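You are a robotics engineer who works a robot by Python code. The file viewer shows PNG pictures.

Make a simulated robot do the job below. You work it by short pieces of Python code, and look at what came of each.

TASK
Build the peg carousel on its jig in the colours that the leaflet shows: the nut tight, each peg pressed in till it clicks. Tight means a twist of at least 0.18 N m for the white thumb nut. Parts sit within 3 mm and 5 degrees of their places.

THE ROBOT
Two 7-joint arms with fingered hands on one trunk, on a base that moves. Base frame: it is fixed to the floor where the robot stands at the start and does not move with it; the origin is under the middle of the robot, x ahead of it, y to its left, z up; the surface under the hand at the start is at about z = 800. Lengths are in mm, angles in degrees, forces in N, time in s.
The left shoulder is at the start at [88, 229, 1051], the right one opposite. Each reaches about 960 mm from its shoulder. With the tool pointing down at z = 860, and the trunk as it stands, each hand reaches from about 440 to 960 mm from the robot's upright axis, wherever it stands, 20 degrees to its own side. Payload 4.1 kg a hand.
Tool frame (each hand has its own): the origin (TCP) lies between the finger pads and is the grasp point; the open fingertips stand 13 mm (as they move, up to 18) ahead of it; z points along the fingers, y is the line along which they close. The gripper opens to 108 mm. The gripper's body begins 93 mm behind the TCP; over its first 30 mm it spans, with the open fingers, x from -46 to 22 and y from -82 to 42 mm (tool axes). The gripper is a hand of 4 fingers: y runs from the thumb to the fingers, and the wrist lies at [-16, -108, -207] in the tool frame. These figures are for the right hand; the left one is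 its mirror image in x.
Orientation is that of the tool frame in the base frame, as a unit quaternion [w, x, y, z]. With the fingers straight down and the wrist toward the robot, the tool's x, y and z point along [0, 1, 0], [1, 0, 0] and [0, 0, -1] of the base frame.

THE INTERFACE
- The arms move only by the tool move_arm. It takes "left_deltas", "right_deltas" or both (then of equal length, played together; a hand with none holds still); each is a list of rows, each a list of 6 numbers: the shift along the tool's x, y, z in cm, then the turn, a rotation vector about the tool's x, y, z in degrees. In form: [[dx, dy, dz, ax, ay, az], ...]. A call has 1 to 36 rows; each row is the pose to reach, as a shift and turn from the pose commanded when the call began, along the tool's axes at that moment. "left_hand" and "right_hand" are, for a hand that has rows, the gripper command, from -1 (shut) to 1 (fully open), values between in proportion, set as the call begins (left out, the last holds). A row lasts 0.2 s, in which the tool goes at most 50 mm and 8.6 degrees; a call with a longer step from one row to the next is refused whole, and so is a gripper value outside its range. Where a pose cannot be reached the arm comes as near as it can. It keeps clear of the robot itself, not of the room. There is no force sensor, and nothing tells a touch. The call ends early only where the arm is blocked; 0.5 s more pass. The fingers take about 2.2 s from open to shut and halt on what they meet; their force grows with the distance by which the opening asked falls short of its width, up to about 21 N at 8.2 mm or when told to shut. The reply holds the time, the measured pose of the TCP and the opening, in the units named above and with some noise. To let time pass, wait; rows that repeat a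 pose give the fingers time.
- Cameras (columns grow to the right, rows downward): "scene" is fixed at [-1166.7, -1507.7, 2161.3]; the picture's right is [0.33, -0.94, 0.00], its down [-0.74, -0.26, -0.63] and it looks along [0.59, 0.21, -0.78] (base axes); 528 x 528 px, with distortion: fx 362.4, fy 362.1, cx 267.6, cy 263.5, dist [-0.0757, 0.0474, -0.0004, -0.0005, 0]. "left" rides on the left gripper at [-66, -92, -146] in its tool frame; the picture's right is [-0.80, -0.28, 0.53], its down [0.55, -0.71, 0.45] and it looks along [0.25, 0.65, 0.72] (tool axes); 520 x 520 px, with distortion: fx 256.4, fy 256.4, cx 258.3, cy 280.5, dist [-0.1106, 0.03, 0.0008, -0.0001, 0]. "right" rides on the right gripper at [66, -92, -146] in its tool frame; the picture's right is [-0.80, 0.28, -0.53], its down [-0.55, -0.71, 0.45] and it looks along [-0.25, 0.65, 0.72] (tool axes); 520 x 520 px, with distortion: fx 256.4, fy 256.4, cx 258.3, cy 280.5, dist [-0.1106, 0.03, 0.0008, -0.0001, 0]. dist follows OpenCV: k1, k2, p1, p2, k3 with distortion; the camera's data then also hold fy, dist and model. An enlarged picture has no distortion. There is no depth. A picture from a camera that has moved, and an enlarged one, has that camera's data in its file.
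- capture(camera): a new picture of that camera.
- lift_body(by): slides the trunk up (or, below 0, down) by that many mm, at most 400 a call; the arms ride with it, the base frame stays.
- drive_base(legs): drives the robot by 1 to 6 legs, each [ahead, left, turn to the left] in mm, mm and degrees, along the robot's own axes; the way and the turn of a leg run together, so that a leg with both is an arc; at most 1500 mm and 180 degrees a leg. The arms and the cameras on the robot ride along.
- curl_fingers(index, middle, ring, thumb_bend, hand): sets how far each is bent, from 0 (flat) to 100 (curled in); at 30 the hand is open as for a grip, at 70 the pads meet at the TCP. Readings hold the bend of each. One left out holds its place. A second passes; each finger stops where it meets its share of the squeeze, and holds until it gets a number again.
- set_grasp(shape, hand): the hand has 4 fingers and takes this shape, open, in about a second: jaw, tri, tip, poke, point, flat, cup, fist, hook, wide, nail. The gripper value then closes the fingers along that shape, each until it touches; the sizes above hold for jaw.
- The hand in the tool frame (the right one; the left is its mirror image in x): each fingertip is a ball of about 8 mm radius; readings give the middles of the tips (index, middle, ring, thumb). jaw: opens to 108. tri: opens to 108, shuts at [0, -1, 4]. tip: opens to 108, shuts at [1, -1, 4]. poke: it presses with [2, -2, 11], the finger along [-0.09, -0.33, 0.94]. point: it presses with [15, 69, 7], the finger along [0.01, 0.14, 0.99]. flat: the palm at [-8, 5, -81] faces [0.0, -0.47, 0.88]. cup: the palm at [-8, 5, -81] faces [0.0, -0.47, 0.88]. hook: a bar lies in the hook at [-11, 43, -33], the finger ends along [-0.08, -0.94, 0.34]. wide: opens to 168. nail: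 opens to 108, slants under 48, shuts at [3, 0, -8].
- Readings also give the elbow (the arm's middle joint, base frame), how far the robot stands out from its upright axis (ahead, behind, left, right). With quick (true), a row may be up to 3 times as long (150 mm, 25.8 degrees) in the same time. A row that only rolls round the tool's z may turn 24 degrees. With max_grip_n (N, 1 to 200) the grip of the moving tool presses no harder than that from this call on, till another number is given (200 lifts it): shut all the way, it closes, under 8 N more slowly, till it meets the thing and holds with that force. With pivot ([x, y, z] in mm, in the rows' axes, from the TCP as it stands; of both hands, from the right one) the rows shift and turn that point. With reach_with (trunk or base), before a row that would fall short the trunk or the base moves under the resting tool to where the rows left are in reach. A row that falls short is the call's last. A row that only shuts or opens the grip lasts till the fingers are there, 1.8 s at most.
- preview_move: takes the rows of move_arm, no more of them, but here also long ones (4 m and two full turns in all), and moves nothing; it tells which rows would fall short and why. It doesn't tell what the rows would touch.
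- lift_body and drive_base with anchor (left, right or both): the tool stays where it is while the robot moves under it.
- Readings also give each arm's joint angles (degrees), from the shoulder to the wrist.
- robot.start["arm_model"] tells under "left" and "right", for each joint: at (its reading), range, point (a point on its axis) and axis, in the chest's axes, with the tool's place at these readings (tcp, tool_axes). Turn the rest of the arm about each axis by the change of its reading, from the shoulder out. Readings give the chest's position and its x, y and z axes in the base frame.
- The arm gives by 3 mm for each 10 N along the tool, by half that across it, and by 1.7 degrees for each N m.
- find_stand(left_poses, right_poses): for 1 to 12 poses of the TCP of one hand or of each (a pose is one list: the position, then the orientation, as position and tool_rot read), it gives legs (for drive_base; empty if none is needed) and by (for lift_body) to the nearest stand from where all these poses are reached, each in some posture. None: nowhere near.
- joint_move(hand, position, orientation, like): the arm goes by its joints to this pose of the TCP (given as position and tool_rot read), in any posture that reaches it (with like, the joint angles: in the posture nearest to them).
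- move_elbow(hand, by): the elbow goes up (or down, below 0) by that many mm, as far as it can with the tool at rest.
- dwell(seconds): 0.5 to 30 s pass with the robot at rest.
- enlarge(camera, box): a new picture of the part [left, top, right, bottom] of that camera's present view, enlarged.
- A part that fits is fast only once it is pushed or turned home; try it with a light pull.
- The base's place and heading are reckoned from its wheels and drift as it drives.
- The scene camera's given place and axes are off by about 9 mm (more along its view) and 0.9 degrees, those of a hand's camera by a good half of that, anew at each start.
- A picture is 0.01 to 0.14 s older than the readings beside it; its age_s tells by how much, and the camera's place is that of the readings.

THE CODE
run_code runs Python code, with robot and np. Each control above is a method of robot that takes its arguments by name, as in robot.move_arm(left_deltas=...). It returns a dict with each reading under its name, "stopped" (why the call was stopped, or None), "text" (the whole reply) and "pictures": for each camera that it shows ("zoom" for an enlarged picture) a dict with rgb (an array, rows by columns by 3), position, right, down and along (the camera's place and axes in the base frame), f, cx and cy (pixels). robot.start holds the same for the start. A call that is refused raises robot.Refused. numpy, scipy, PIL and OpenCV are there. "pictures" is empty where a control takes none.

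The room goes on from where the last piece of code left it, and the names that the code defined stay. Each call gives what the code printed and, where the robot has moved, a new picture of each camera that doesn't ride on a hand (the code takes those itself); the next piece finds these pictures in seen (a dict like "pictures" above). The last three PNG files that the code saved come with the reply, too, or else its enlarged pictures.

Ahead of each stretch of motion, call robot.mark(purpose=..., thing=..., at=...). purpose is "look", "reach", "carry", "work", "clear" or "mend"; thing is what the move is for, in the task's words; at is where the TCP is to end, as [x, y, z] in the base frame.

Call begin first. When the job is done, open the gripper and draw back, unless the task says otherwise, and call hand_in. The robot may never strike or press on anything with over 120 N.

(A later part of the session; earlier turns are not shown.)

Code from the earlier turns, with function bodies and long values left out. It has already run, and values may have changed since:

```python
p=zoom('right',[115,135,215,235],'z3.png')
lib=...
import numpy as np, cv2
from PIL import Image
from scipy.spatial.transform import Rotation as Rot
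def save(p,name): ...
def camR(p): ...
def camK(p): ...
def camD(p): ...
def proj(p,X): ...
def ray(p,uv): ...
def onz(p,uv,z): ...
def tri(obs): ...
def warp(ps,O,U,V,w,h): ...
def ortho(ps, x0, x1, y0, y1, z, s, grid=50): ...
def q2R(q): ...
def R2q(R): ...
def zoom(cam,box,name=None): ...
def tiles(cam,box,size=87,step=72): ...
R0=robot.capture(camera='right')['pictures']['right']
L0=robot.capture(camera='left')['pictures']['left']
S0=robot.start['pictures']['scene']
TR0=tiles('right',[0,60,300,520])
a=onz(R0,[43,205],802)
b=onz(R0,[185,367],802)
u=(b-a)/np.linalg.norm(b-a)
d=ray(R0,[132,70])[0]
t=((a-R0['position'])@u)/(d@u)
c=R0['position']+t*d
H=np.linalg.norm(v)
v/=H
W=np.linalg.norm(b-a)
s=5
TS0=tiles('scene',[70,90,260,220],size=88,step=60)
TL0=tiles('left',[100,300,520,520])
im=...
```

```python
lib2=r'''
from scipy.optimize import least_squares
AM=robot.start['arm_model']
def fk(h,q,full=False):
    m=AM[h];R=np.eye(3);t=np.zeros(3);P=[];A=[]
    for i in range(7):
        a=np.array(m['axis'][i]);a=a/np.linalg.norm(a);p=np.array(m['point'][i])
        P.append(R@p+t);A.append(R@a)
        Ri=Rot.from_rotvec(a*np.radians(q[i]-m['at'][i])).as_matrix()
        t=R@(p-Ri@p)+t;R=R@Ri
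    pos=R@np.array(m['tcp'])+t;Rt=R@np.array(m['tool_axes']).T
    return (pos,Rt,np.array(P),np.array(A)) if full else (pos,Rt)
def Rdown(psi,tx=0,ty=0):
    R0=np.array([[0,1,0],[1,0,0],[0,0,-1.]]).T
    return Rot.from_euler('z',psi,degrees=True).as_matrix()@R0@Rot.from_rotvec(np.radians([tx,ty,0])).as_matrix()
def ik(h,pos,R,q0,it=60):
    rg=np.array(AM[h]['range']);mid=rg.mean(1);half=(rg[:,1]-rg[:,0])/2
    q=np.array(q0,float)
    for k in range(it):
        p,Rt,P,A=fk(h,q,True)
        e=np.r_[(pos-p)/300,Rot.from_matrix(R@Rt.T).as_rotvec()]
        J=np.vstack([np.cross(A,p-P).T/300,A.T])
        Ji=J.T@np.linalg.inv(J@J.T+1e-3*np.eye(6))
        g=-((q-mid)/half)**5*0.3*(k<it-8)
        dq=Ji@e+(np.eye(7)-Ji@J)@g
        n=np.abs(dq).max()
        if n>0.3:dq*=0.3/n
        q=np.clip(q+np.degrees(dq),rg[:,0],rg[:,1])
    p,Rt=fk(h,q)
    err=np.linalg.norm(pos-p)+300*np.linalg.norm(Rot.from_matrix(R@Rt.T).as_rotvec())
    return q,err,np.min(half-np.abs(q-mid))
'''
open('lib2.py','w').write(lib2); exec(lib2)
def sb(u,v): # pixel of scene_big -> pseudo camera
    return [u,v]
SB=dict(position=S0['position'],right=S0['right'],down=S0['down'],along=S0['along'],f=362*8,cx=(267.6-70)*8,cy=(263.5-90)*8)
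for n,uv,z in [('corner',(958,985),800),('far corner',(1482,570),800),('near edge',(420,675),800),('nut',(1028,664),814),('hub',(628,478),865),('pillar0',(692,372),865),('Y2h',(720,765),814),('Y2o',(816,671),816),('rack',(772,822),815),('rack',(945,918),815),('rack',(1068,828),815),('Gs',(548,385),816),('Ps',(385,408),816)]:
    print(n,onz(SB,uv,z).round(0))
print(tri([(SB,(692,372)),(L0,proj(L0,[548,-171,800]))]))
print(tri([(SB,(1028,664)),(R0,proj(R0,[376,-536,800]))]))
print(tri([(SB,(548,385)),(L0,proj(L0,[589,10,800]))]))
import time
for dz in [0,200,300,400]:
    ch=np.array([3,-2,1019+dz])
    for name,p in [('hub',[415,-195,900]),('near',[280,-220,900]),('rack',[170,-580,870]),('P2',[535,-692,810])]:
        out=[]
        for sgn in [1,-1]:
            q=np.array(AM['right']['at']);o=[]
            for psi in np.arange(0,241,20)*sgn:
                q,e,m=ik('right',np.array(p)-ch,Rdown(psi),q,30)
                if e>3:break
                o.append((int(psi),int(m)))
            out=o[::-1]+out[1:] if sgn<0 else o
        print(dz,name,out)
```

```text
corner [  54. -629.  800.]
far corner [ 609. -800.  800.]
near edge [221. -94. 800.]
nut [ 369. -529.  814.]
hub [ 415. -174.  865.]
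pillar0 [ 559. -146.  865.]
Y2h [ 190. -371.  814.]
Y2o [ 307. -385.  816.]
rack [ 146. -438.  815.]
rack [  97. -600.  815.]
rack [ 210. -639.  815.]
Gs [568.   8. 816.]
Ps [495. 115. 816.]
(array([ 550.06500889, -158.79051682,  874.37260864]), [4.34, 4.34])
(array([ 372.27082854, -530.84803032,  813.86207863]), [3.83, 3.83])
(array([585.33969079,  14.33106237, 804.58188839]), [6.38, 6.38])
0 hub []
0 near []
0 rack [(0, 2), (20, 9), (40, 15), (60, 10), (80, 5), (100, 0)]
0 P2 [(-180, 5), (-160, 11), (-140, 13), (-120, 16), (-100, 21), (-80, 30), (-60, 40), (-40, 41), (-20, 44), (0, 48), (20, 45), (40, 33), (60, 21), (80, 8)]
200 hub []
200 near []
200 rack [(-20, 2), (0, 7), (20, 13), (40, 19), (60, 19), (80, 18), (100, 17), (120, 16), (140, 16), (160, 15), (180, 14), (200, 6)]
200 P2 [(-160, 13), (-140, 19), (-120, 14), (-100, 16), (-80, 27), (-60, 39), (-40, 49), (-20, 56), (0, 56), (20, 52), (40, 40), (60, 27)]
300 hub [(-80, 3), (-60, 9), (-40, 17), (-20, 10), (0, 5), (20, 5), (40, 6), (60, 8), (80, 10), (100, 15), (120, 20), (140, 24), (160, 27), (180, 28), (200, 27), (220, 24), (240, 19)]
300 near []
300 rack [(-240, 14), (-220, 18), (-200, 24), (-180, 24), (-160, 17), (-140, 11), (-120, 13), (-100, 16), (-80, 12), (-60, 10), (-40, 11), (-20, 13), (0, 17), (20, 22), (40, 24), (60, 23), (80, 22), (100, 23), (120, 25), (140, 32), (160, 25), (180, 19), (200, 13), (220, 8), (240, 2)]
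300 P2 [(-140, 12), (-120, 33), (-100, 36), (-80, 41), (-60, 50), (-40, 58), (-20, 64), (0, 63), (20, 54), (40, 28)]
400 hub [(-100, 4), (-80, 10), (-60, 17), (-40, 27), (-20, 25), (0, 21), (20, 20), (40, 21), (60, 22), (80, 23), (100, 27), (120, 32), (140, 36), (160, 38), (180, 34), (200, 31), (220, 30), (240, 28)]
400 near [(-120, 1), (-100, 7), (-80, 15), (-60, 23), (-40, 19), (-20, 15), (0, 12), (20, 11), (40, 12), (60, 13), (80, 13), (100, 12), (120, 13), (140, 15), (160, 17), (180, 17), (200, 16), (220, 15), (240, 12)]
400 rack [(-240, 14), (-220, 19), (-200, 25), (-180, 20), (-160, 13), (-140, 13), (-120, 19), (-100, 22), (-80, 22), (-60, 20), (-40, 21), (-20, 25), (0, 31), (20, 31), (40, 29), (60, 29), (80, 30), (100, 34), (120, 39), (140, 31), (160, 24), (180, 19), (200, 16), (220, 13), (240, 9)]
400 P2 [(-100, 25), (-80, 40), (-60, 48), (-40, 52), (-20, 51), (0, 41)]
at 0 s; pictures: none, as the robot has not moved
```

```python
C=np.array([415,-190.])
def pol(r,a,z): return np.array([C[0]+r*np.cos(np.radians(a)),C[1]+r*np.sin(np.radians(a)),z])
poses=[('Y2',[250,-378,812],82),('Y2p',pol(80,10,890),100),('G2',[365,-688,812],73),('G2p',pol(80,130,890),40),
('P2',[535,-692,812],-102),('P2b',[535,-692,812],78),('P2p',pol(80,250,890),-20),('P2pb',pol(80,250,890),160),('Y1',[625,-135,812],72),('Y1p',pol(135,190,890),100),
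('G1',[607,62,812],-18),('G1p',pol(80,310,890),40),('P1',[510,65,812],-10),('P1p',pol(80,70,890),-20),
('n0',pol(0,0,900),-60),('n1',pol(0,0,900),50),('n2',pol(0,0,900),160),
('r1',[120,-585,870],-18),('r2',[240,-490,900],-18),('r3',[150,-470,900],-18),
('g1',pol(140,250,970),-20),('g2',pol(140,190,970),100),('g3',pol(140,130,970),40),('g4',pol(140,10,930),100),('g5',pol(140,70,930),-20)]
qs={}
def evalstand(bx,by,dz,verbose=False):
    ch=np.array([3+bx,-2+by,1019+dz]);res=[]
    for n,p,psi in poses:
        p=np.array(p,float)
        if n not in qs:
            q=np.array(AM['right']['at'])
            for ps in np.linspace(0,psi,5): q,e,m=ik('right',p-ch,Rdown(ps),q,20)
            qs[n]=q
        q,e,m=ik('right',p-ch,Rdown(psi),qs[n],25)
        if e<3: qs[n]=q
        res.append(int(m) if e<3 else -int(e))
    return res
print([p[0] for p in poses])
for st in [(-100,0,300),(-100,0,200),(-150,0,250),(-100,-100,250),(-100,-100,320),(-150,-100,250),(-60,-100,330),(-60,0,330),(0,0,400),(-100,-200,280)]:
    print(st,evalstand(*st))
```

```text
['Y2', 'Y2p', 'G2', 'G2p', 'P2', 'P2b', 'P2p', 'P2pb', 'Y1', 'Y1p', 'G1', 'G1p', 'P1', 'P1p', 'n0', 'n1', 'n2', 'r1', 'r2', 'r3', 'g1', 'g2', 'g3', 'g4', 'g5']
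(-100, 0, 300) [25, 51, -8, 13, 20, -127, 16, 30, 50, 11, -878, 28, -839, 15, 11, 20, 30, 15, 9, 0, 2, 3, 0, -471, -520]
(-100, 0, 200) [14, 43, -2301, 2, 29, -96, 3, 27, 57, 2, -760, 19, -706, 7, 3, 10, 27, 5, -21, -156, -82, -17, -117, -356, -389]
(-150, 0, 250) [26, 44, -21, 14, -21, -146, 15, 25, 38, 15, -851, 32, -790, 20, 8, 23, 24, 12, 8, -29, 5, 9, 2, -485, -473]
(-100, -100, 250) [10, 46, -2385, 12, 22, -39, 8, 32, 45, 5, -942, 22, -900, 12, 2, 16, 31, -31, -62, -188, -49, -16, 2, -475, -596]
(-100, -100, 320) [20, 53, -2428, 20, 31, -67, 17, 34, 37, 13, -997, 30, -969, 17, 7, 23, 32, 7, 5, -25, 4, 4, 9, -552, -683]
(-150, -100, 250) [17, 47, -2388, 19, 28, -78, 13, 28, 31, 13, -973, 31, -923, 18, 4, 24, 26, 0, 0, -127, 3, 7, 9, -540, -611]
(-60, -100, 330) [17, 45, -2434, 17, 26, -43, 16, 37, 42, 9, -983, 25, -968, 12, 7, 19, 36, 7, 5, -23, 0, -9, 6, -521, -676]
(-60, 0, 330) [25, 45, 18, 13, 33, -112, 14, 35, 51, 9, -885, 26, -869, 17, 12, 18, 34, 18, 13, 2, 1, 0, 0, -460, -563]
(0, 0, 400) [30, 42, -16, 19, 35, -108, 21, 35, 50, 12, -945, 28, -968, 21, 17, 21, 39, 26, 17, 11, 6, 0, 4, -502, -659]
(-100, -200, 280) [11, 51, 45, 24, 13, -50, 9, 33, 30, 12, -1067, 29, -1034, 7, 0, 24, 31, -73, -40, -112, -13, 4, 16, -588, -768]
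at 0 s; pictures: none, as the robot has not moved
```

```python
lib3=r'''
def _rod(a,th):
    K=np.array([[0,-a[2],a[1]],[a[2],0,-a[0]],[-a[1],a[0],0]]);return np.eye(3)+np.sin(th)*K+(1-np.cos(th))*K@K
_AX={h:np.array(AM[h]['axis'])/np.linalg.norm(AM[h]['axis'],axis=1,keepdims=True) for h in AM}
_PT={h:np.array(AM[h]['point']) for h in AM}
def fk(h,q,full=False):
    m=AM[h];R=np.eye(3);t=np.zeros(3);P=[];A=[]
    for i in range(7):
        a=_AX[h][i];p=_PT[h][i]
        P.append(R@p+t);A.append(R@a)
        Ri=_rod(a,np.radians(q[i]-m['at'][i]))
        t=R@(p-Ri@p)+t;R=R@Ri
    pos=R@np.array(m['tcp'])+t;Rt=R@np.array(m['tool_axes']).T
    return (pos,Rt,np.array(P),np.array(A)) if full else (pos,Rt)
def ik(h,pos,R,q0,it=60):
    rg=np.array(AM[h]['range']);mid=rg.mean(1);half=(rg[:,1]-rg[:,0])/2
    def f(q):
        p,Rt=fk(h,q); m=half-np.abs(q-mid)
        return np.r_[p-pos,300*Rot.from_matrix(Rt@R.T).as_rotvec(),8*np.exp(-m/12)]
    def J(q):
        p,Rt,P,A=fk(h,q,True); m=half-np.abs(q-mid)
        return np.vstack([np.radians(np.cross(A,p-P).T),np.radians(300*A.T),np.diag(8*np.exp(-m/12)/12*np.sign(q-mid))])
    s=least_squares(f,np.clip(q0,rg[:,0]+.1,rg[:,1]-.1),J,bounds=(rg[:,0],rg[:,1]),max_nfev=it)
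    q=s.x
    return q,np.linalg.norm(s.fun[:6]),np.min(half-np.abs(q-mid))
def ikpath(h,q,ch,p1,R1,n=8):
    p0,R0=fk(h,q);rv=Rot.from_matrix(R1@R0.T).as_rotvec()
    for s in np.linspace(0,1,n+1)[1:]:
        q,e,m=ik(h,p0+(np.array(p1)-ch-p0)*s,Rot.from_rotvec(rv*s).as_matrix()@R0,q,25)
    return q,e,m
'''
open('lib3.py','w').write(lib3); exec(lib3)
def evalstand(bx,by,dz,h='right',poses=poses):
    ch=np.array([3+bx,-2+by,1019+dz]);res=[]
    q00,e,m=ikpath(h,np.array(AM[h]['at']),ch,[415,-300 if h=='right' else 0,950],Rdown(30 if h=='right' else -30))
    for n,p,psi in poses:
        q,e,m=ikpath(h,q00,ch,p,Rdown(psi),5)
        res.append(f"{n}:{int(m) if e<3 else -int(e)}")
    return ' '.join(res)
t=time.time()
for st in [(-100,0,300),(-60,0,350),(0,0,400),(-60,0,400),(-100,0,380),(-100,-60,350)]:
    print(st,evalstand(*st))
print(time.time()-t)
```

```text
(-100, 0, 300) Y2:-144 Y2p:-238 G2:-236 G2p:-154 P2:-232 P2b:-312 P2p:-122 P2pb:-249 Y1:-335 Y1p:-132 G1:-418 G1p:-137 P1:-383 P1p:-210 n0:-186 n1:-133 n2:-274 r1:5 r2:-37 r3:11 g1:-30 g2:-91 g3:-111 g4:-254 g5:-222
(-60, 0, 350) Y2:-184 Y2p:-247 G2:-253 G2p:-190 P2:-254 P2b:-323 P2p:-158 P2pb:-253 Y1:-350 Y1p:-158 G1:-437 G1p:-165 P1:-407 P1p:-238 n0:-212 n1:-163 n2:-279 r1:11 r2:20 r3:18 g1:-66 g2:-96 g3:-145 g4:-256 g5:-245
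(0, 0, 400) Y2:-220 Y2p:-256 G2:-267 G2p:-228 P2:-275 P2b:-332 P2p:-197 P2pb:-260 Y1:-362 Y1p:-192 G1:-455 G1p:-194 P1:-431 P1p:-268 n0:-241 n1:-196 n2:-285 r1:5 r2:28 r3:27 g1:-108 g2:-120 g3:-184 g4:-256 g5:-271
(-60, 0, 400) Y2:-232 Y2p:-281 G2:-288 G2p:-233 P2:-297 P2b:-356 P2p:-201 P2pb:-279 Y1:-389 Y1p:-200 G1:-473 G1p:-210 P1:-443 P1p:-276 n0:-249 n1:-208 n2:-304 r1:15 r2:27 r3:25 g1:-109 g2:-132 g3:-185 g4:-285 g5:-280
(-100, 0, 380) Y2:-217 Y2p:-286 G2:-288 G2p:-222 P2:-298 P2b:-360 P2p:-190 P2pb:-283 Y1:-393 Y1p:-192 G1:-472 G1p:-206 P1:-439 P1p:-269 n0:-242 n1:-201 n2:-308 r1:21 r2:-110 r3:22 g1:-97 g2:-130 g3:-173 g4:-294 g5:-275
(-100, -60, 350) Y2:-195 Y2p:-286 G2:-250 G2p:-227 P2:-264 P2b:-322 P2p:-190 P2pb:-284 Y1:-392 Y1p:-189 G1:-488 G1p:-199 P1:-454 P1p:-280 n0:-252 n1:-200 n2:-314 r1:28 r2:-98 r3:10 g1:-96 g2:-130 g3:-186 g4:-259 g5:-292
9.589376211166382
at 0 s; pictures: none, as the robot has not moved
```

```python
np.set_printoptions(precision=2,suppress=True,linewidth=160)
h='right';ch=np.array([3,-2,1419.])
q=np.array(AM[h]['at']);p0,R0_=fk(h,q,True)[:2];print(p0,R0_)
for s in np.linspace(0,1,6)[1:]:
    q,e,m=ik(h,p0+(np.array([415,-300,950])-ch-p0)*s,Rdown(30*s),q,50);print(q,e,m,fk(h,q,True)[2][[1,3,5]].round(0).tolist())
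print(robot.find_stand(right_poses=[list(map(float,p))+R2q(Rdown(psi)) for n,p,psi in poses if n in ['Y2','G2','P2','Y1','Y1p','G1','P1','n0','n2','r1','g1','g3']])['text'])
```

```text
[ 415.8 -520.6  136.7] [[ 0.    1.    0.01]
 [ 1.   -0.   -0.  ]
 [-0.    0.01 -1.  ]]
[-32.39  92.87  66.82 128.99  99.2  -81.85  30.35] 0.10900422852891961 15.008304295889815 [[55.0, -236.0, 4.0], [30.0, -616.0, 57.0], [309.0, -504.0, 223.0]]
[-43.05  90.21  54.42 141.35  84.66 -62.86  32.78] 0.7821343052024452 2.646442163940293 [[52.0, -235.0, 7.0], [5.0, -615.0, 45.0], [312.0, -470.0, 102.0]]
[-53.54 100.47  30.32 144.    50.86 -37.29  48.85] 1.7698922780726798 2.842170943040401e-14 [[49.0, -234.0, 9.0], [42.0, -611.0, 86.0], [317.0, -437.0, -20.0]]
[-65.79 140.15   7.46 122.65 -51.72 -24.19 158.17] 1.7790832018533596 0.21270612117639587 [[47.0, -233.0, 13.0], [252.0, -520.0, 165.0], [320.0, -402.0, -139.0]]
[-66.   147.     6.51 120.99 -61.62 -23.26 168.25] 116.89306248672652 1.4210854715202004e-14 [[47.0, -233.0, 13.0], [285.0, -490.0, 170.0], [325.0, -393.0, -146.0]]
legs: [[0.0, -75.0, 0.0]]
by: 0.0
at 0 s; pictures: scene
```

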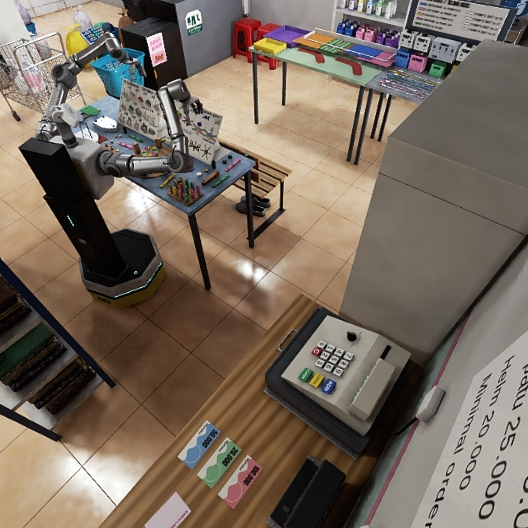

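```python
rng=np.random.default_rng(0)
def ikall(h,p,R,ch,n=14):
    rg=np.array(AM[h]['range']);out=[]
    for k in range(n):
        q0=rg[:,0]+(rg[:,1]-rg[:,0])*rng.uniform(.15,.85,7)
        q,e,m=ik(h,np.array(p)-ch,R,q0,60)
        if e<2 and not any(np.abs(q-o[1]).max()<15 for o in out): out.append((m,q,fk(h,q,True)[2][3]+ch))
    return sorted(out,key=lambda o:-o[0])
for st in [(-100,0,200)]:
    ch=np.array([3+st[0],-2+st[1],1019+st[2]])
    for n,p,psi in poses:
        o=ikall('right',p,Rdown(psi),ch)
        print(n,psi,' | '.join(f"{int(m)} {q.round().astype(int).tolist()} el{el.round().astype(int).tolist()}" for m,q,el in o[:2]))
```

```text
Y2 82 37 [-11, 74, -16, 106, -74, 59, 98] el[-48, -605, 1105] | 35 [2, 89, -43, 108, -57, 41, 88] el[-1, -621, 1190]
Y2p 100 58 [67, 57, -84, 79, -51, 57, 96] el[279, -483, 1185] | 47 [55, 53, -62, 77, -67, 68, 103] el[265, -480, 1124]
G2 73 33 [42, 78, -100, 36, -6, 78, 44] el[125, -589, 1163] | 32 [27, 76, -37, 50, 125, -82, -105] el[101, -594, 1143]
G2p 40 16 [55, 64, -66, 127, -129, 55, -138] el[225, -531, 1163] | 7 [89, 63, -129, 137, 2, -41, 100] el[276, -484, 1295]
P2 -102 41 [58, 63, -89, 59, 64, -73, 122] el[234, -522, 1159] | 37 [55, 18, 79, 59, 109, 69, -134] el[304, -335, 1035]
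P2b 78 
P2p -20 13 [83, 69, -101, 130, -139, 74, -67] el[247, -515, 1288] | 9 [9, -8, -4, 132, -23, -105, 12] el[61, -181, 851]
P2pb 160 37 [81, 63, -94, 106, 127, -77, -113] el[276, -489, 1267] | 36 [80, 62, -106, 87, -51, 79, 45] el[279, -487, 1253]
Y1 72 62 [62, 40, -68, 73, 97, -48, -38] el[315, -399, 1113] | 48 [66, 39, -87, 50, -47, 44, 107] el[326, -387, 1127]
Y1p 100 26 [22, 65, -35, 117, -83, 70, 120] el[104, -571, 1075] | 25 [40, 77, -62, 119, -73, 52, 115] el[135, -586, 1168]
G1 -18 36 [78, 14, -100, 76, 45, -72, 114] el[363, -208, 1144] | 34 [86, 11, -98, 55, -121, 63, -85] el[367, -175, 1187]
G1p 40 22 [79, 76, -114, 122, 31, -21, 62] el[205, -550, 1281] | 20 [20, 46, -21, 124, 52, -77, 7] el[119, -499, 978]
P1 -10 38 [90, 15, -104, 80, -125, 66, -70] el[373, -193, 1224] | 38 [79, 19, -104, 98, 39, -77, 123] el[367, -242, 1159]
P1p -20 29 [97, 41, -109, 114, -127, 73, -55] el[351, -345, 1315] | 13 [83, 47, -108, 131, 37, -86, 135] el[336, -403, 1240]
n0 -60 32 [100, 43, -114, 112, -108, 83, -28] el[346, -349, 1331] | 8 [80, 50, -100, 133, 59, -103, 164] el[325, -424, 1232]
n1 50 19 [101, 65, -128, 113, -111, 9, -148] el[263, -478, 1359] | 17 [18, 26, 2, 114, -128, 96, 155] el[121, -401, 905]
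n2 160 36 [83, 52, -106, 83, -47, 78, 50] el[319, -434, 1250] | 36 [81, 54, -90, 101, 128, -79, -107] el[314, -441, 1253]
r1 -18 20 [-25, 17, 69, 121, -125, 92, 152] el[-187, -373, 894] | 12 [79, 49, 134, 120, -53, -98, -140] el[294, -469, 1224]
r2 -18 11 [91, 21, 129, 132, -45, -93, -124] el[372, -285, 1245] | 9 [89, 121, -125, 134, -145, 37, -101] el[-75, -599, 1337]
r3 -18 4 [-53, 48, 42, 139, -126, 63, -156] el[-286, -505, 1091] | 4 [90, 42, 136, 139, -52, -98, -151] el[329, -414, 1273]
g1 -20 8 [36, 81, -34, 135, -129, 87, -100] el[113, -598, 1197] | 8 [120, -14, 138, 135, -49, -62, -91] el[292, -12, 1342]
g2 100 21 [32, 75, -38, 123, -73, 68, 124] el[121, -588, 1149] | 5 [-58, 141, 24, 127, -9, 26, 66] el[157, -504, 1413]
g3 40 7 [63, 59, -59, 136, -124, 70, -129] el[266, -497, 1182]
g4 100 52 [75, 52, -90, 67, -43, 62, 92] el[312, -443, 1212] | 44 [64, 50, -58, 88, 110, -71, -58] el[298, -453, 1162]
g5 -20 36 [102, 36, -106, 107, -118, 73, -58] el[356, -299, 1342] | 17 [95, 40, -109, 127, 49, -82, 138] el[356, -339, 1298]
at 0 s; pictures: none, as the robot has not moved
```

```python
def evalstand(bx,by,hd,dz,h='right',poses=poses):
    ch=np.array([3+bx,-2+by,1019+dz]);res=[];Z=Rot.from_euler('z',-hd,degrees=True).as_matrix()
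    q00,e,m=ik(h,Z@(np.array([415,-250,950])-ch),Z@Rdown(30),np.array([60,55,-75,100,70,-60,20.]))
    for n,p,psi in poses:
        q,e,m=ikpath(h,q00,0*ch,Z@(np.array(p)-ch),Z@Rdown(psi),5)
        res.append(f"{n}:{int(m) if e<3 else -int(e)}")
    return ' '.join(res)
for st in [(-200,0,0,200),(-200,0,0,100),(-250,0,0,150),(-150,0,0,280),(-200,-80,0,200),(-200,60,-18,200),(-150,100,-18,200),(-120,60,-18,280),(-60,0,0,400)]:
    print(st,evalstand(*st))
```

```text
(-200, 0, 0, 200) Y2:28 Y2p:45 G2:-21 G2p:19 P2:-33 P2b:-119 P2p:18 P2pb:29 Y1:-16 Y1p:21 G1:22 G1p:38 P1:38 P1p:29 n0:19 n1:29 n2:27 r1:23 r2:11 r3:7 g1:10 g2:17 g3:8 g4:37 g5:34
(-200, 0, 0, 100) Y2:22 Y2p:41 G2:-4 G2p:13 P2:-15 P2b:-104 P2p:11 P2pb:23 Y1:28 Y1p:17 G1:32 G1p:34 P1:44 P1p:24 n0:21 n1:24 n2:21 r1:5 r2:5 r3:-35 g1:7 g2:17 g3:6 g4:33 g5:31
(-250, 0, 0, 150) Y2:33 Y2p:37 G2:-37 G2p:24 P2:-58 P2b:-140 P2p:23 P2pb:21 Y1:-45 Y1p:28 G1:-17 G1p:46 P1:37 P1p:36 n0:26 n1:36 n2:18 r1:12 r2:12 r3:7 g1:17 g2:26 g3:15 g4:-16 g5:38
(-150, 0, 0, 280) Y2:47 Y2p:50 G2:-19 G2p:21 P2:-22 P2b:-110 P2p:17 P2pb:35 Y1:21 Y1p:18 G1:24 G1p:36 P1:36 P1p:29 n0:15 n1:28 n2:34 r1:9 r2:16 r3:10 g1:7 g2:12 g3:9 g4:46 g5:32
(-200, -80, 0, 200) Y2:21 Y2p:49 G2:37 G2p:21 P2:-6 P2b:-80 P2p:18 P2pb:30 Y1:-19 Y1p:19 G1:-24 G1p:37 P1:25 P1p:31 n0:15 n1:29 n2:27 r1:0 r2:2 r3:0 g1:8 g2:15 g3:13 g4:40 g5:38
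(-200, 60, -18, 200) Y2:46 Y2p:-3 G2:-85 G2p:31 P2:-104 P2b:-187 P2p:32 P2pb:17 Y1:-76 Y1p:38 G1:-33 G1p:57 P1:20 P1p:35 n0:31 n1:45 n2:12 r1:24 r2:23 r3:10 g1:25 g2:34 g3:20 g4:-43 g5:37
(-150, 100, -18, 200) Y2:43 Y2p:38 G2:-84 G2p:23 P2:-86 P2b:-179 P2p:24 P2pb:23 Y1:-40 Y1p:30 G1:16 G1p:48 P1:31 P1p:32 n0:28 n1:36 n2:22 r1:27 r2:22 r3:10 g1:19 g2:27 g3:11 g4:-8 g5:34
(-120, 60, -18, 280) Y2:41 Y2p:46 G2:-66 G2p:25 P2:-71 P2b:-159 P2p:27 P2pb:31 Y1:-36 Y1p:28 G1:5 G1p:46 P1:23 P1p:27 n0:23 n1:35 n2:29 r1:34 r2:21 r3:11 g1:17 g2:21 g3:12 g4:34 g5:31
(-60, 0, 0, 400) Y2:56 Y2p:53 G2:-30 G2p:27 P2:-13 P2b:-107 P2p:24 P2pb:44 Y1:26 Y1p:41 G1:21 G1p:41 P1:31 P1p:25 n0:11 n1:34 n2:43 r1:15 r2:28 r3:25 g1:11 g2:30 g3:11 g4:56 g5:25
at 0 s; pictures: none, as the robot has not moved
```

```python
posesR=[('Y2',[255,-378,812],82),('Y2p',pol(80,10,890),100),('G2',[365,-688,812],73),('G2p',pol(80,130,890),40),('G2b',[365,-688,812],-107),('G2pb',pol(80,130,890),-140),
('P2',[535,-692,812],-102),('P2p',pol(80,250,890),-20),('Y1',[625,-135,812],72),('Y1p',pol(135,190,890),100),
('G1',[607,62,812],-18),('G1p',pol(80,310,890),40),
('n0',pol(0,0,900),-20),('n2',pol(0,0,900),160),
('r1',[120,-585,900],-18),('r2',[240,-490,900],-18),('r3',[160,-460,900],-18),('r3b',[160,-460,900],162),('r1b',[210,-610,900],162),
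('g1',pol(140,250,960),-20),('g1b',pol(140,250,960),160),('g2',pol(140,190,960),100),('g3',pol(140,130,960),40),('g4',pol(140,10,930),100)]
posesL=[('P1',[510,65,812],-10),('P1p',pol(80,70,890),-20),('G1',[607,62,812],-18),('G1p',pol(80,130,890),-140),('obs',[430,100,950],-55)]
def evalstand(bx,by,hd,dz,h='right',poses=poses):
    ch=np.array([3+bx,-2+by,1019+dz]);res=[];Z=Rot.from_euler('z',-hd,degrees=True).as_matrix()
    if h=='right': q00,e,m=ik(h,Z@(np.array([415,-250,950])-ch),Z@Rdown(30),np.array([60,55,-75,100,70,-60,20.]))
    else: q00,e,m=ikpath(h,np.array(AM[h]['at']),0*ch,Z@(np.array([500,0,1100])-ch),Z@Rdown(0))
    for n,p,psi in poses:
        q,e,m=ikpath(h,q00,0*ch,Z@(np.array(p)-ch),Z@Rdown(psi),5)
        res.append(f"{n}:{int(m) if e<3 else -int(e)}")
    return ' '.join(res)
for st in [(-100,-30,0,320),(-130,-30,0,280),(-80,-20,0,360),(-100,-30,-10,300),(-130,0,-10,260),(-100,-80,10,320),(-50,-30,0,400)]:
    print(st,evalstand(*st,poses=posesR)); print('      L',evalstand(*st,h='left',poses=posesL))
```

```text
(-100, -30, 0, 320) Y2:44 Y2p:51 G2:19 G2p:20 G2b:32 G2pb:-119 P2:35 P2p:16 Y1:49 Y1p:35 G1:21 G1p:34 n0:19 n2:40 r1:9 r2:15 r3:9 r3b:37 r1b:39 g1:5 g1b:38 g2:27 g3:8 g4:54
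      L P1:14 P1p:25 G1:39 G1p:6 obs:28
(-130, -30, 0, 280) Y2:42 Y2p:51 G2:19 G2p:19 G2b:32 G2pb:-119 P2:29 P2p:14 Y1:42 Y1p:13 G1:21 G1p:33 n0:18 n2:37 r1:10 r2:11 r3:4 r3b:37 r1b:23 g1:4 g1b:34 g2:7 g3:8 g4:50
      L P1:21 P1p:30 G1:38 G1p:6 obs:14
(-80, -20, 0, 360) Y2:49 Y2p:53 G2:-10 G2p:23 G2b:34 G2pb:-85 P2:24 P2p:20 Y1:29 Y1p:38 G1:20 G1p:37 n0:23 n2:42 r1:14 r2:20 r3:15 r3b:40 r1b:42 g1:8 g1b:40 g2:28 g3:10 g4:53
      L P1:9 P1p:21 G1:31 G1p:6 obs:33
(-100, -30, -10, 300) Y2:46 Y2p:54 G2:26 G2p:22 G2b:32 G2pb:-104 P2:-8 P2p:19 Y1:20 Y1p:17 G1:3 G1p:36 n0:23 n2:36 r1:23 r2:13 r3:6 r3b:40 r1b:24 g1:8 g1b:34 g2:10 g3:12 g4:50
      L P1:10 P1p:22 G1:28 G1p:6 obs:29
(-130, 0, -10, 260) Y2:29 Y2p:51 G2:-17 G2p:20 G2b:26 G2pb:-102 P2:-26 P2p:20 Y1:-10 Y1p:19 G1:9 G1p:37 n0:23 n2:32 r1:14 r2:10 r3:0 r3b:21 r1b:20 g1:10 g1b:31 g2:14 g3:9 g4:43
      L P1:19 P1p:30 G1:38 G1p:6 obs:26
(-100, -80, 10, 320) Y2:39 Y2p:35 G2:46 G2p:16 G2b:26 G2pb:-120 P2:39 P2p:12 Y1:49 Y1p:29 G1:29 G1p:29 n0:15 n2:44 r1:6 r2:10 r3:5 r3b:29 r1b:47 g1:0 g1b:43 g2:20 g3:5 g4:50
      L P1:19 P1p:25 G1:21 G1p:5 obs:15
(-50, -30, 0, 400) Y2:53 Y2p:39 G2:-10 G2p:26 G2b:34 G2pb:-64 P2:30 P2p:24 Y1:47 Y1p:39 G1:16 G1p:39 n0:26 n2:45 r1:17 r2:24 r3:21 r3b:41 r1b:47 g1:10 g1b:44 g2:29 g3:13 g4:55
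      L P1:3 P1p:16 G1:21 G1p:5 obs:27
at 0 s; pictures: none, as the robot has not moved
```

```python
print(onz(S0,[[116,385],[60,439],[208,289],[251,246]],0).round(0), onz(S0,[[0,260]],900).round(0),onz(S0,[[0,260]],1200).round(0))
```

```text
[[ -738.  -374.     0.]
 [-1113.  -253.     0.]
 [  101.  -602.     0.]
 [  593.  -747.     0.]] [[-605.    2.  900.]] [[-738. -357. 1200.]]
at 0 s; pictures: none, as the robot has not moved
```

```python
lib4=r'''
VIEWS=[]
def pose_of(r,h): return np.array(r[h+'_position'],float),q2R(r[h+'_tool_rot'])
def look(cam,boxes=(),pts=(),size=87,tag=''):
    """full picture + enlarged tiles (boxes: regions to tile; pts: 3D points to centre on), mean of the pose readings"""
    r=robot.capture(camera=cam);full=r['pictures'][cam];ts=[]
    for b in boxes: ts+=tiles(cam,b,size=size,step=int(size*.83))
    for X in pts:
        u,v=proj(full,X)
        if -20<u<540 and -20<v<540:
            x=int(np.clip(u-size/2,0,520-size));y=int(np.clip(v-size/2,0,520-size))
            ts.append(zoom(cam,[x,y,x+size,y+size]))
    V=dict(cam=cam,full=full,tiles=ts,tag=tag,id=len(VIEWS),r=r)
    VIEWS.append(V);return V
'''
open('lib4.py','w').write(lib4); exec(lib4)
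robot.mark(purpose="reach",thing="stand for the peg carousel's jig",at=[323,-555,1470])
r=robot.drive_base(legs=[[-100,-30,0]]);print(r['text'])
V0=look('right',boxes=[[0,130,330,520]],size=120);V1=look('left',boxes=[[130,300,520,520]],size=120)
print(V0['r'].keys())
print(np.array([t['position'] for t in V0['tiles']]).std(0),np.array([t['along'] for t in V0['tiles']]).std(0)*57.3)
r=robot.lift_body(by=320);print(r['text'])
V2=look('right',boxes=[[0,230,300,520]]);V3=look('left',boxes=[[200,280,520,520]])
save(np.hstack([np.vstack([V0['full']['rgb'],V2['full']['rgb']]),np.vstack([V1['full']['rgb'],V3['full']['rgb']])]),'a.png')
```

```text
clock: 1.6
left_position: [571.9, -70.9, 1186.4]
left_tool_rot: [-0.001, 0.706, 0.708, 0.002]
left_gripper_width: 107.8
left_shape: jaw
left_bend: [30.0, 30.0, 30.0, 30.0]
left_fingertips: [[-8.5, 60.7, 4.6], [10.0, 61.6, 3.6], [27.6, 62.6, -0.4], [7.9, -61.1, 0.9]]
left_joint angles: [124.1, 33.7, -77.4, 53.5, -89.2, 88.6, -133.0]
left_elbow: [293.0, 212.1, 1281.0]
right_position: [323.5, -556.2, 1149.4]
right_tool_rot: [-0.002, 0.706, 0.708, 0.002]
right_gripper_width: 107.7
right_shape: jaw
right_bend: [30.0, 30.0, 30.0, 30.0]
right_fingertips: [[8.2, 62.0, 3.3], [-9.8, 62.0, 4.3], [-27.8, 62.1, -0.1], [-7.2, -61.5, 2.0]]
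right_joint angles: [5.9, 98.5, 47.7, 111.4, 101.9, -102.4, 29.5]
right_elbow: [-0.8, -642.6, 1099.0]
trunk travel left (down, up): [-525.0, 415.0]
robot x, y, heading: [-100.3, -28.9, 0.1]
stands out: [753.0, 289.0, 313.0, 689.0]
chest position: [-96.5, -32.7, 1017.9]
chest axes: [[1.0, 0.0008, -0.0021], [-0.0008, 1.0, 0.0028], [0.0021, -0.0028, 1.0]]
dict_keys(['stopped', 'text', 'taken', 'pictures'])
[0. 0. 0.] [0. 0. 0.]
clock: 5.8
left_position: [575.2, -70.6, 1504.6]
left_tool_rot: [-0.001, 0.706, 0.708, 0.001]
left_gripper_width: 107.8
left_shape: jaw
left_bend: [30.0, 30.0, 30.0, 30.0]
left_fingertips: [[-8.5, 60.7, 4.6], [10.0, 61.6, 3.6], [27.6, 62.6, -0.4], [7.9, -61.1, 0.9]]
left_joint angles: [123.9, 33.8, -77.2, 53.7, -89.3, 88.7, -132.9]
left_elbow: [296.6, 211.0, 1596.3]
right_position: [325.6, -555.3, 1468.8]
right_tool_rot: [-0.002, 0.706, 0.708, 0.0]
right_gripper_width: 107.7
right_shape: jaw
right_bend: [30.0, 30.0, 30.0, 30.0]
right_fingertips: [[8.2, 62.0, 3.3], [-9.8, 62.0, 4.3], [-27.8, 62.1, -0.1], [-7.2, -61.5, 2.0]]
right_joint angles: [6.1, 98.4, 47.6, 111.5, 101.9, -102.6, 29.6]
right_elbow: [-2.7, -642.0, 1423.8]
trunk travel left (down, up): [-845.0, 95.0]
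robot x, y, heading: [-100.1, -28.8, 0.2]
stands out: [755.0, 289.0, 313.0, 689.0]
chest position: [-94.2, -32.5, 1338.0]
chest axes: [[1.0, 0.0011, -0.0034], [-0.0011, 1.0, 0.0022], [0.0034, -0.0022, 1.0]]
at 6 s; pictures: scene, a.png
```

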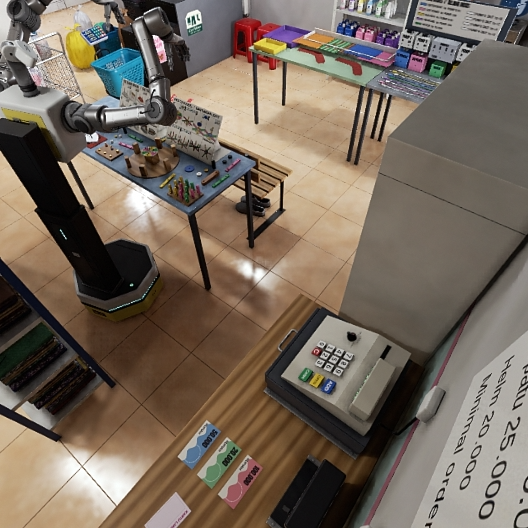

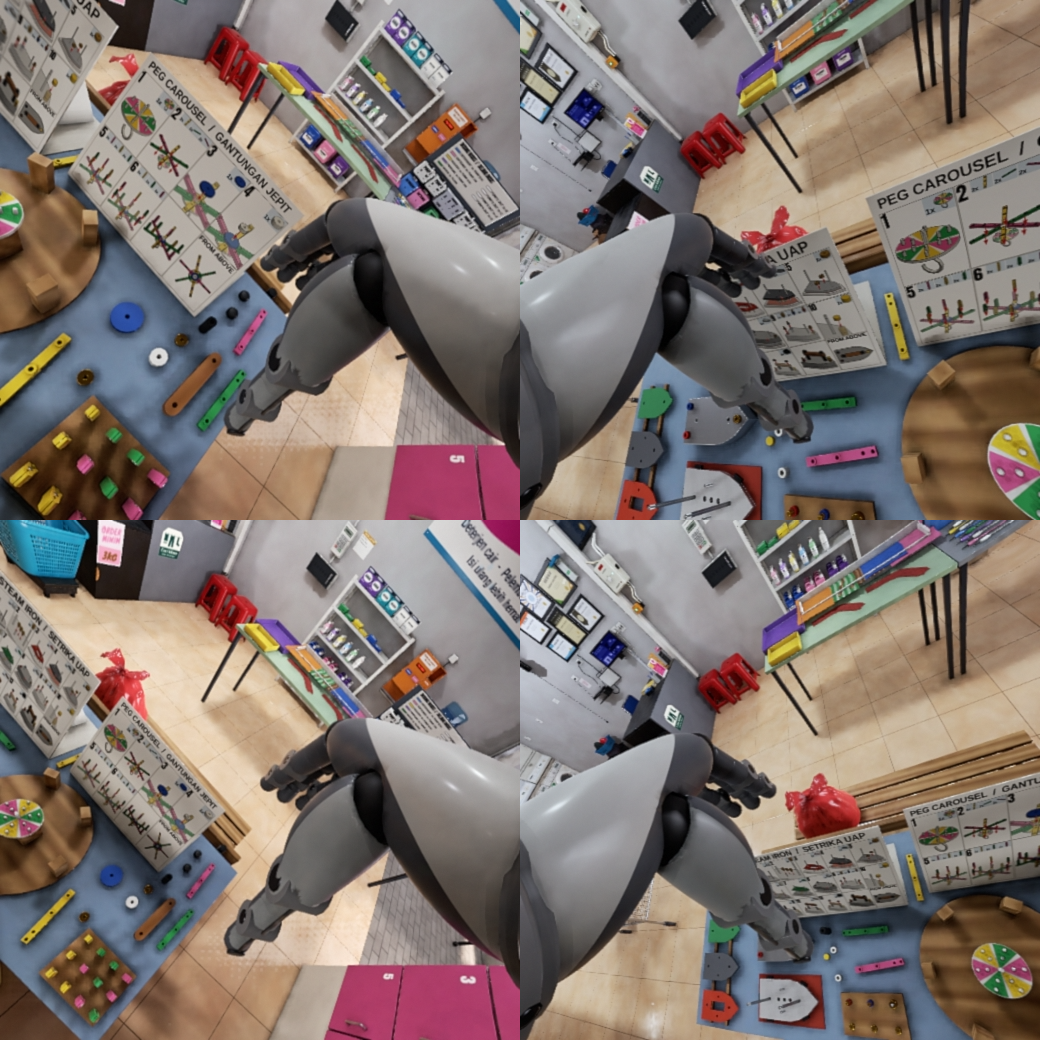

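```python
def virt(ps,X,half,n=700,up=(0,0,1),src=None):
    """virtual upright camera at the same place, aimed at X, covering +-half mm"""
    if isinstance(ps,dict) and 'tiles' in ps: ps=ps['tiles']
    o=np.array(ps[0]['position']);X=np.array(X,float);a=X-o;d=np.linalg.norm(a);a/=d
    rt=np.cross(a,up);rt/=np.linalg.norm(rt);dn=np.cross(a,rt)
    hx,hy=(half,half) if np.isscalar(half) else half
    s=n/(2*hx);m=int(2*hy*s)
    im=warp(ps,X-rt*hx-dn*hy,rt/s,dn/s,n,m)
    return dict(rgb=im,position=o,right=rt,down=dn,along=a,f=d*s,cx=hx*s,cy=hy*s)
TS1=tiles('scene',[100,120,250,215],size=88,step=60)
vs=virt(TS1,[380,-330,830],(400,230),1400);save(vs,'a.png')
save(ortho(V3['tiles'],230,780,-370,180,800,2),'b.png')
save(ortho(V0['tiles'],60,660,-750,-100,800,2),'c.png')
```

```text
at 6 s; pictures: a.png, b.png, c.png
```

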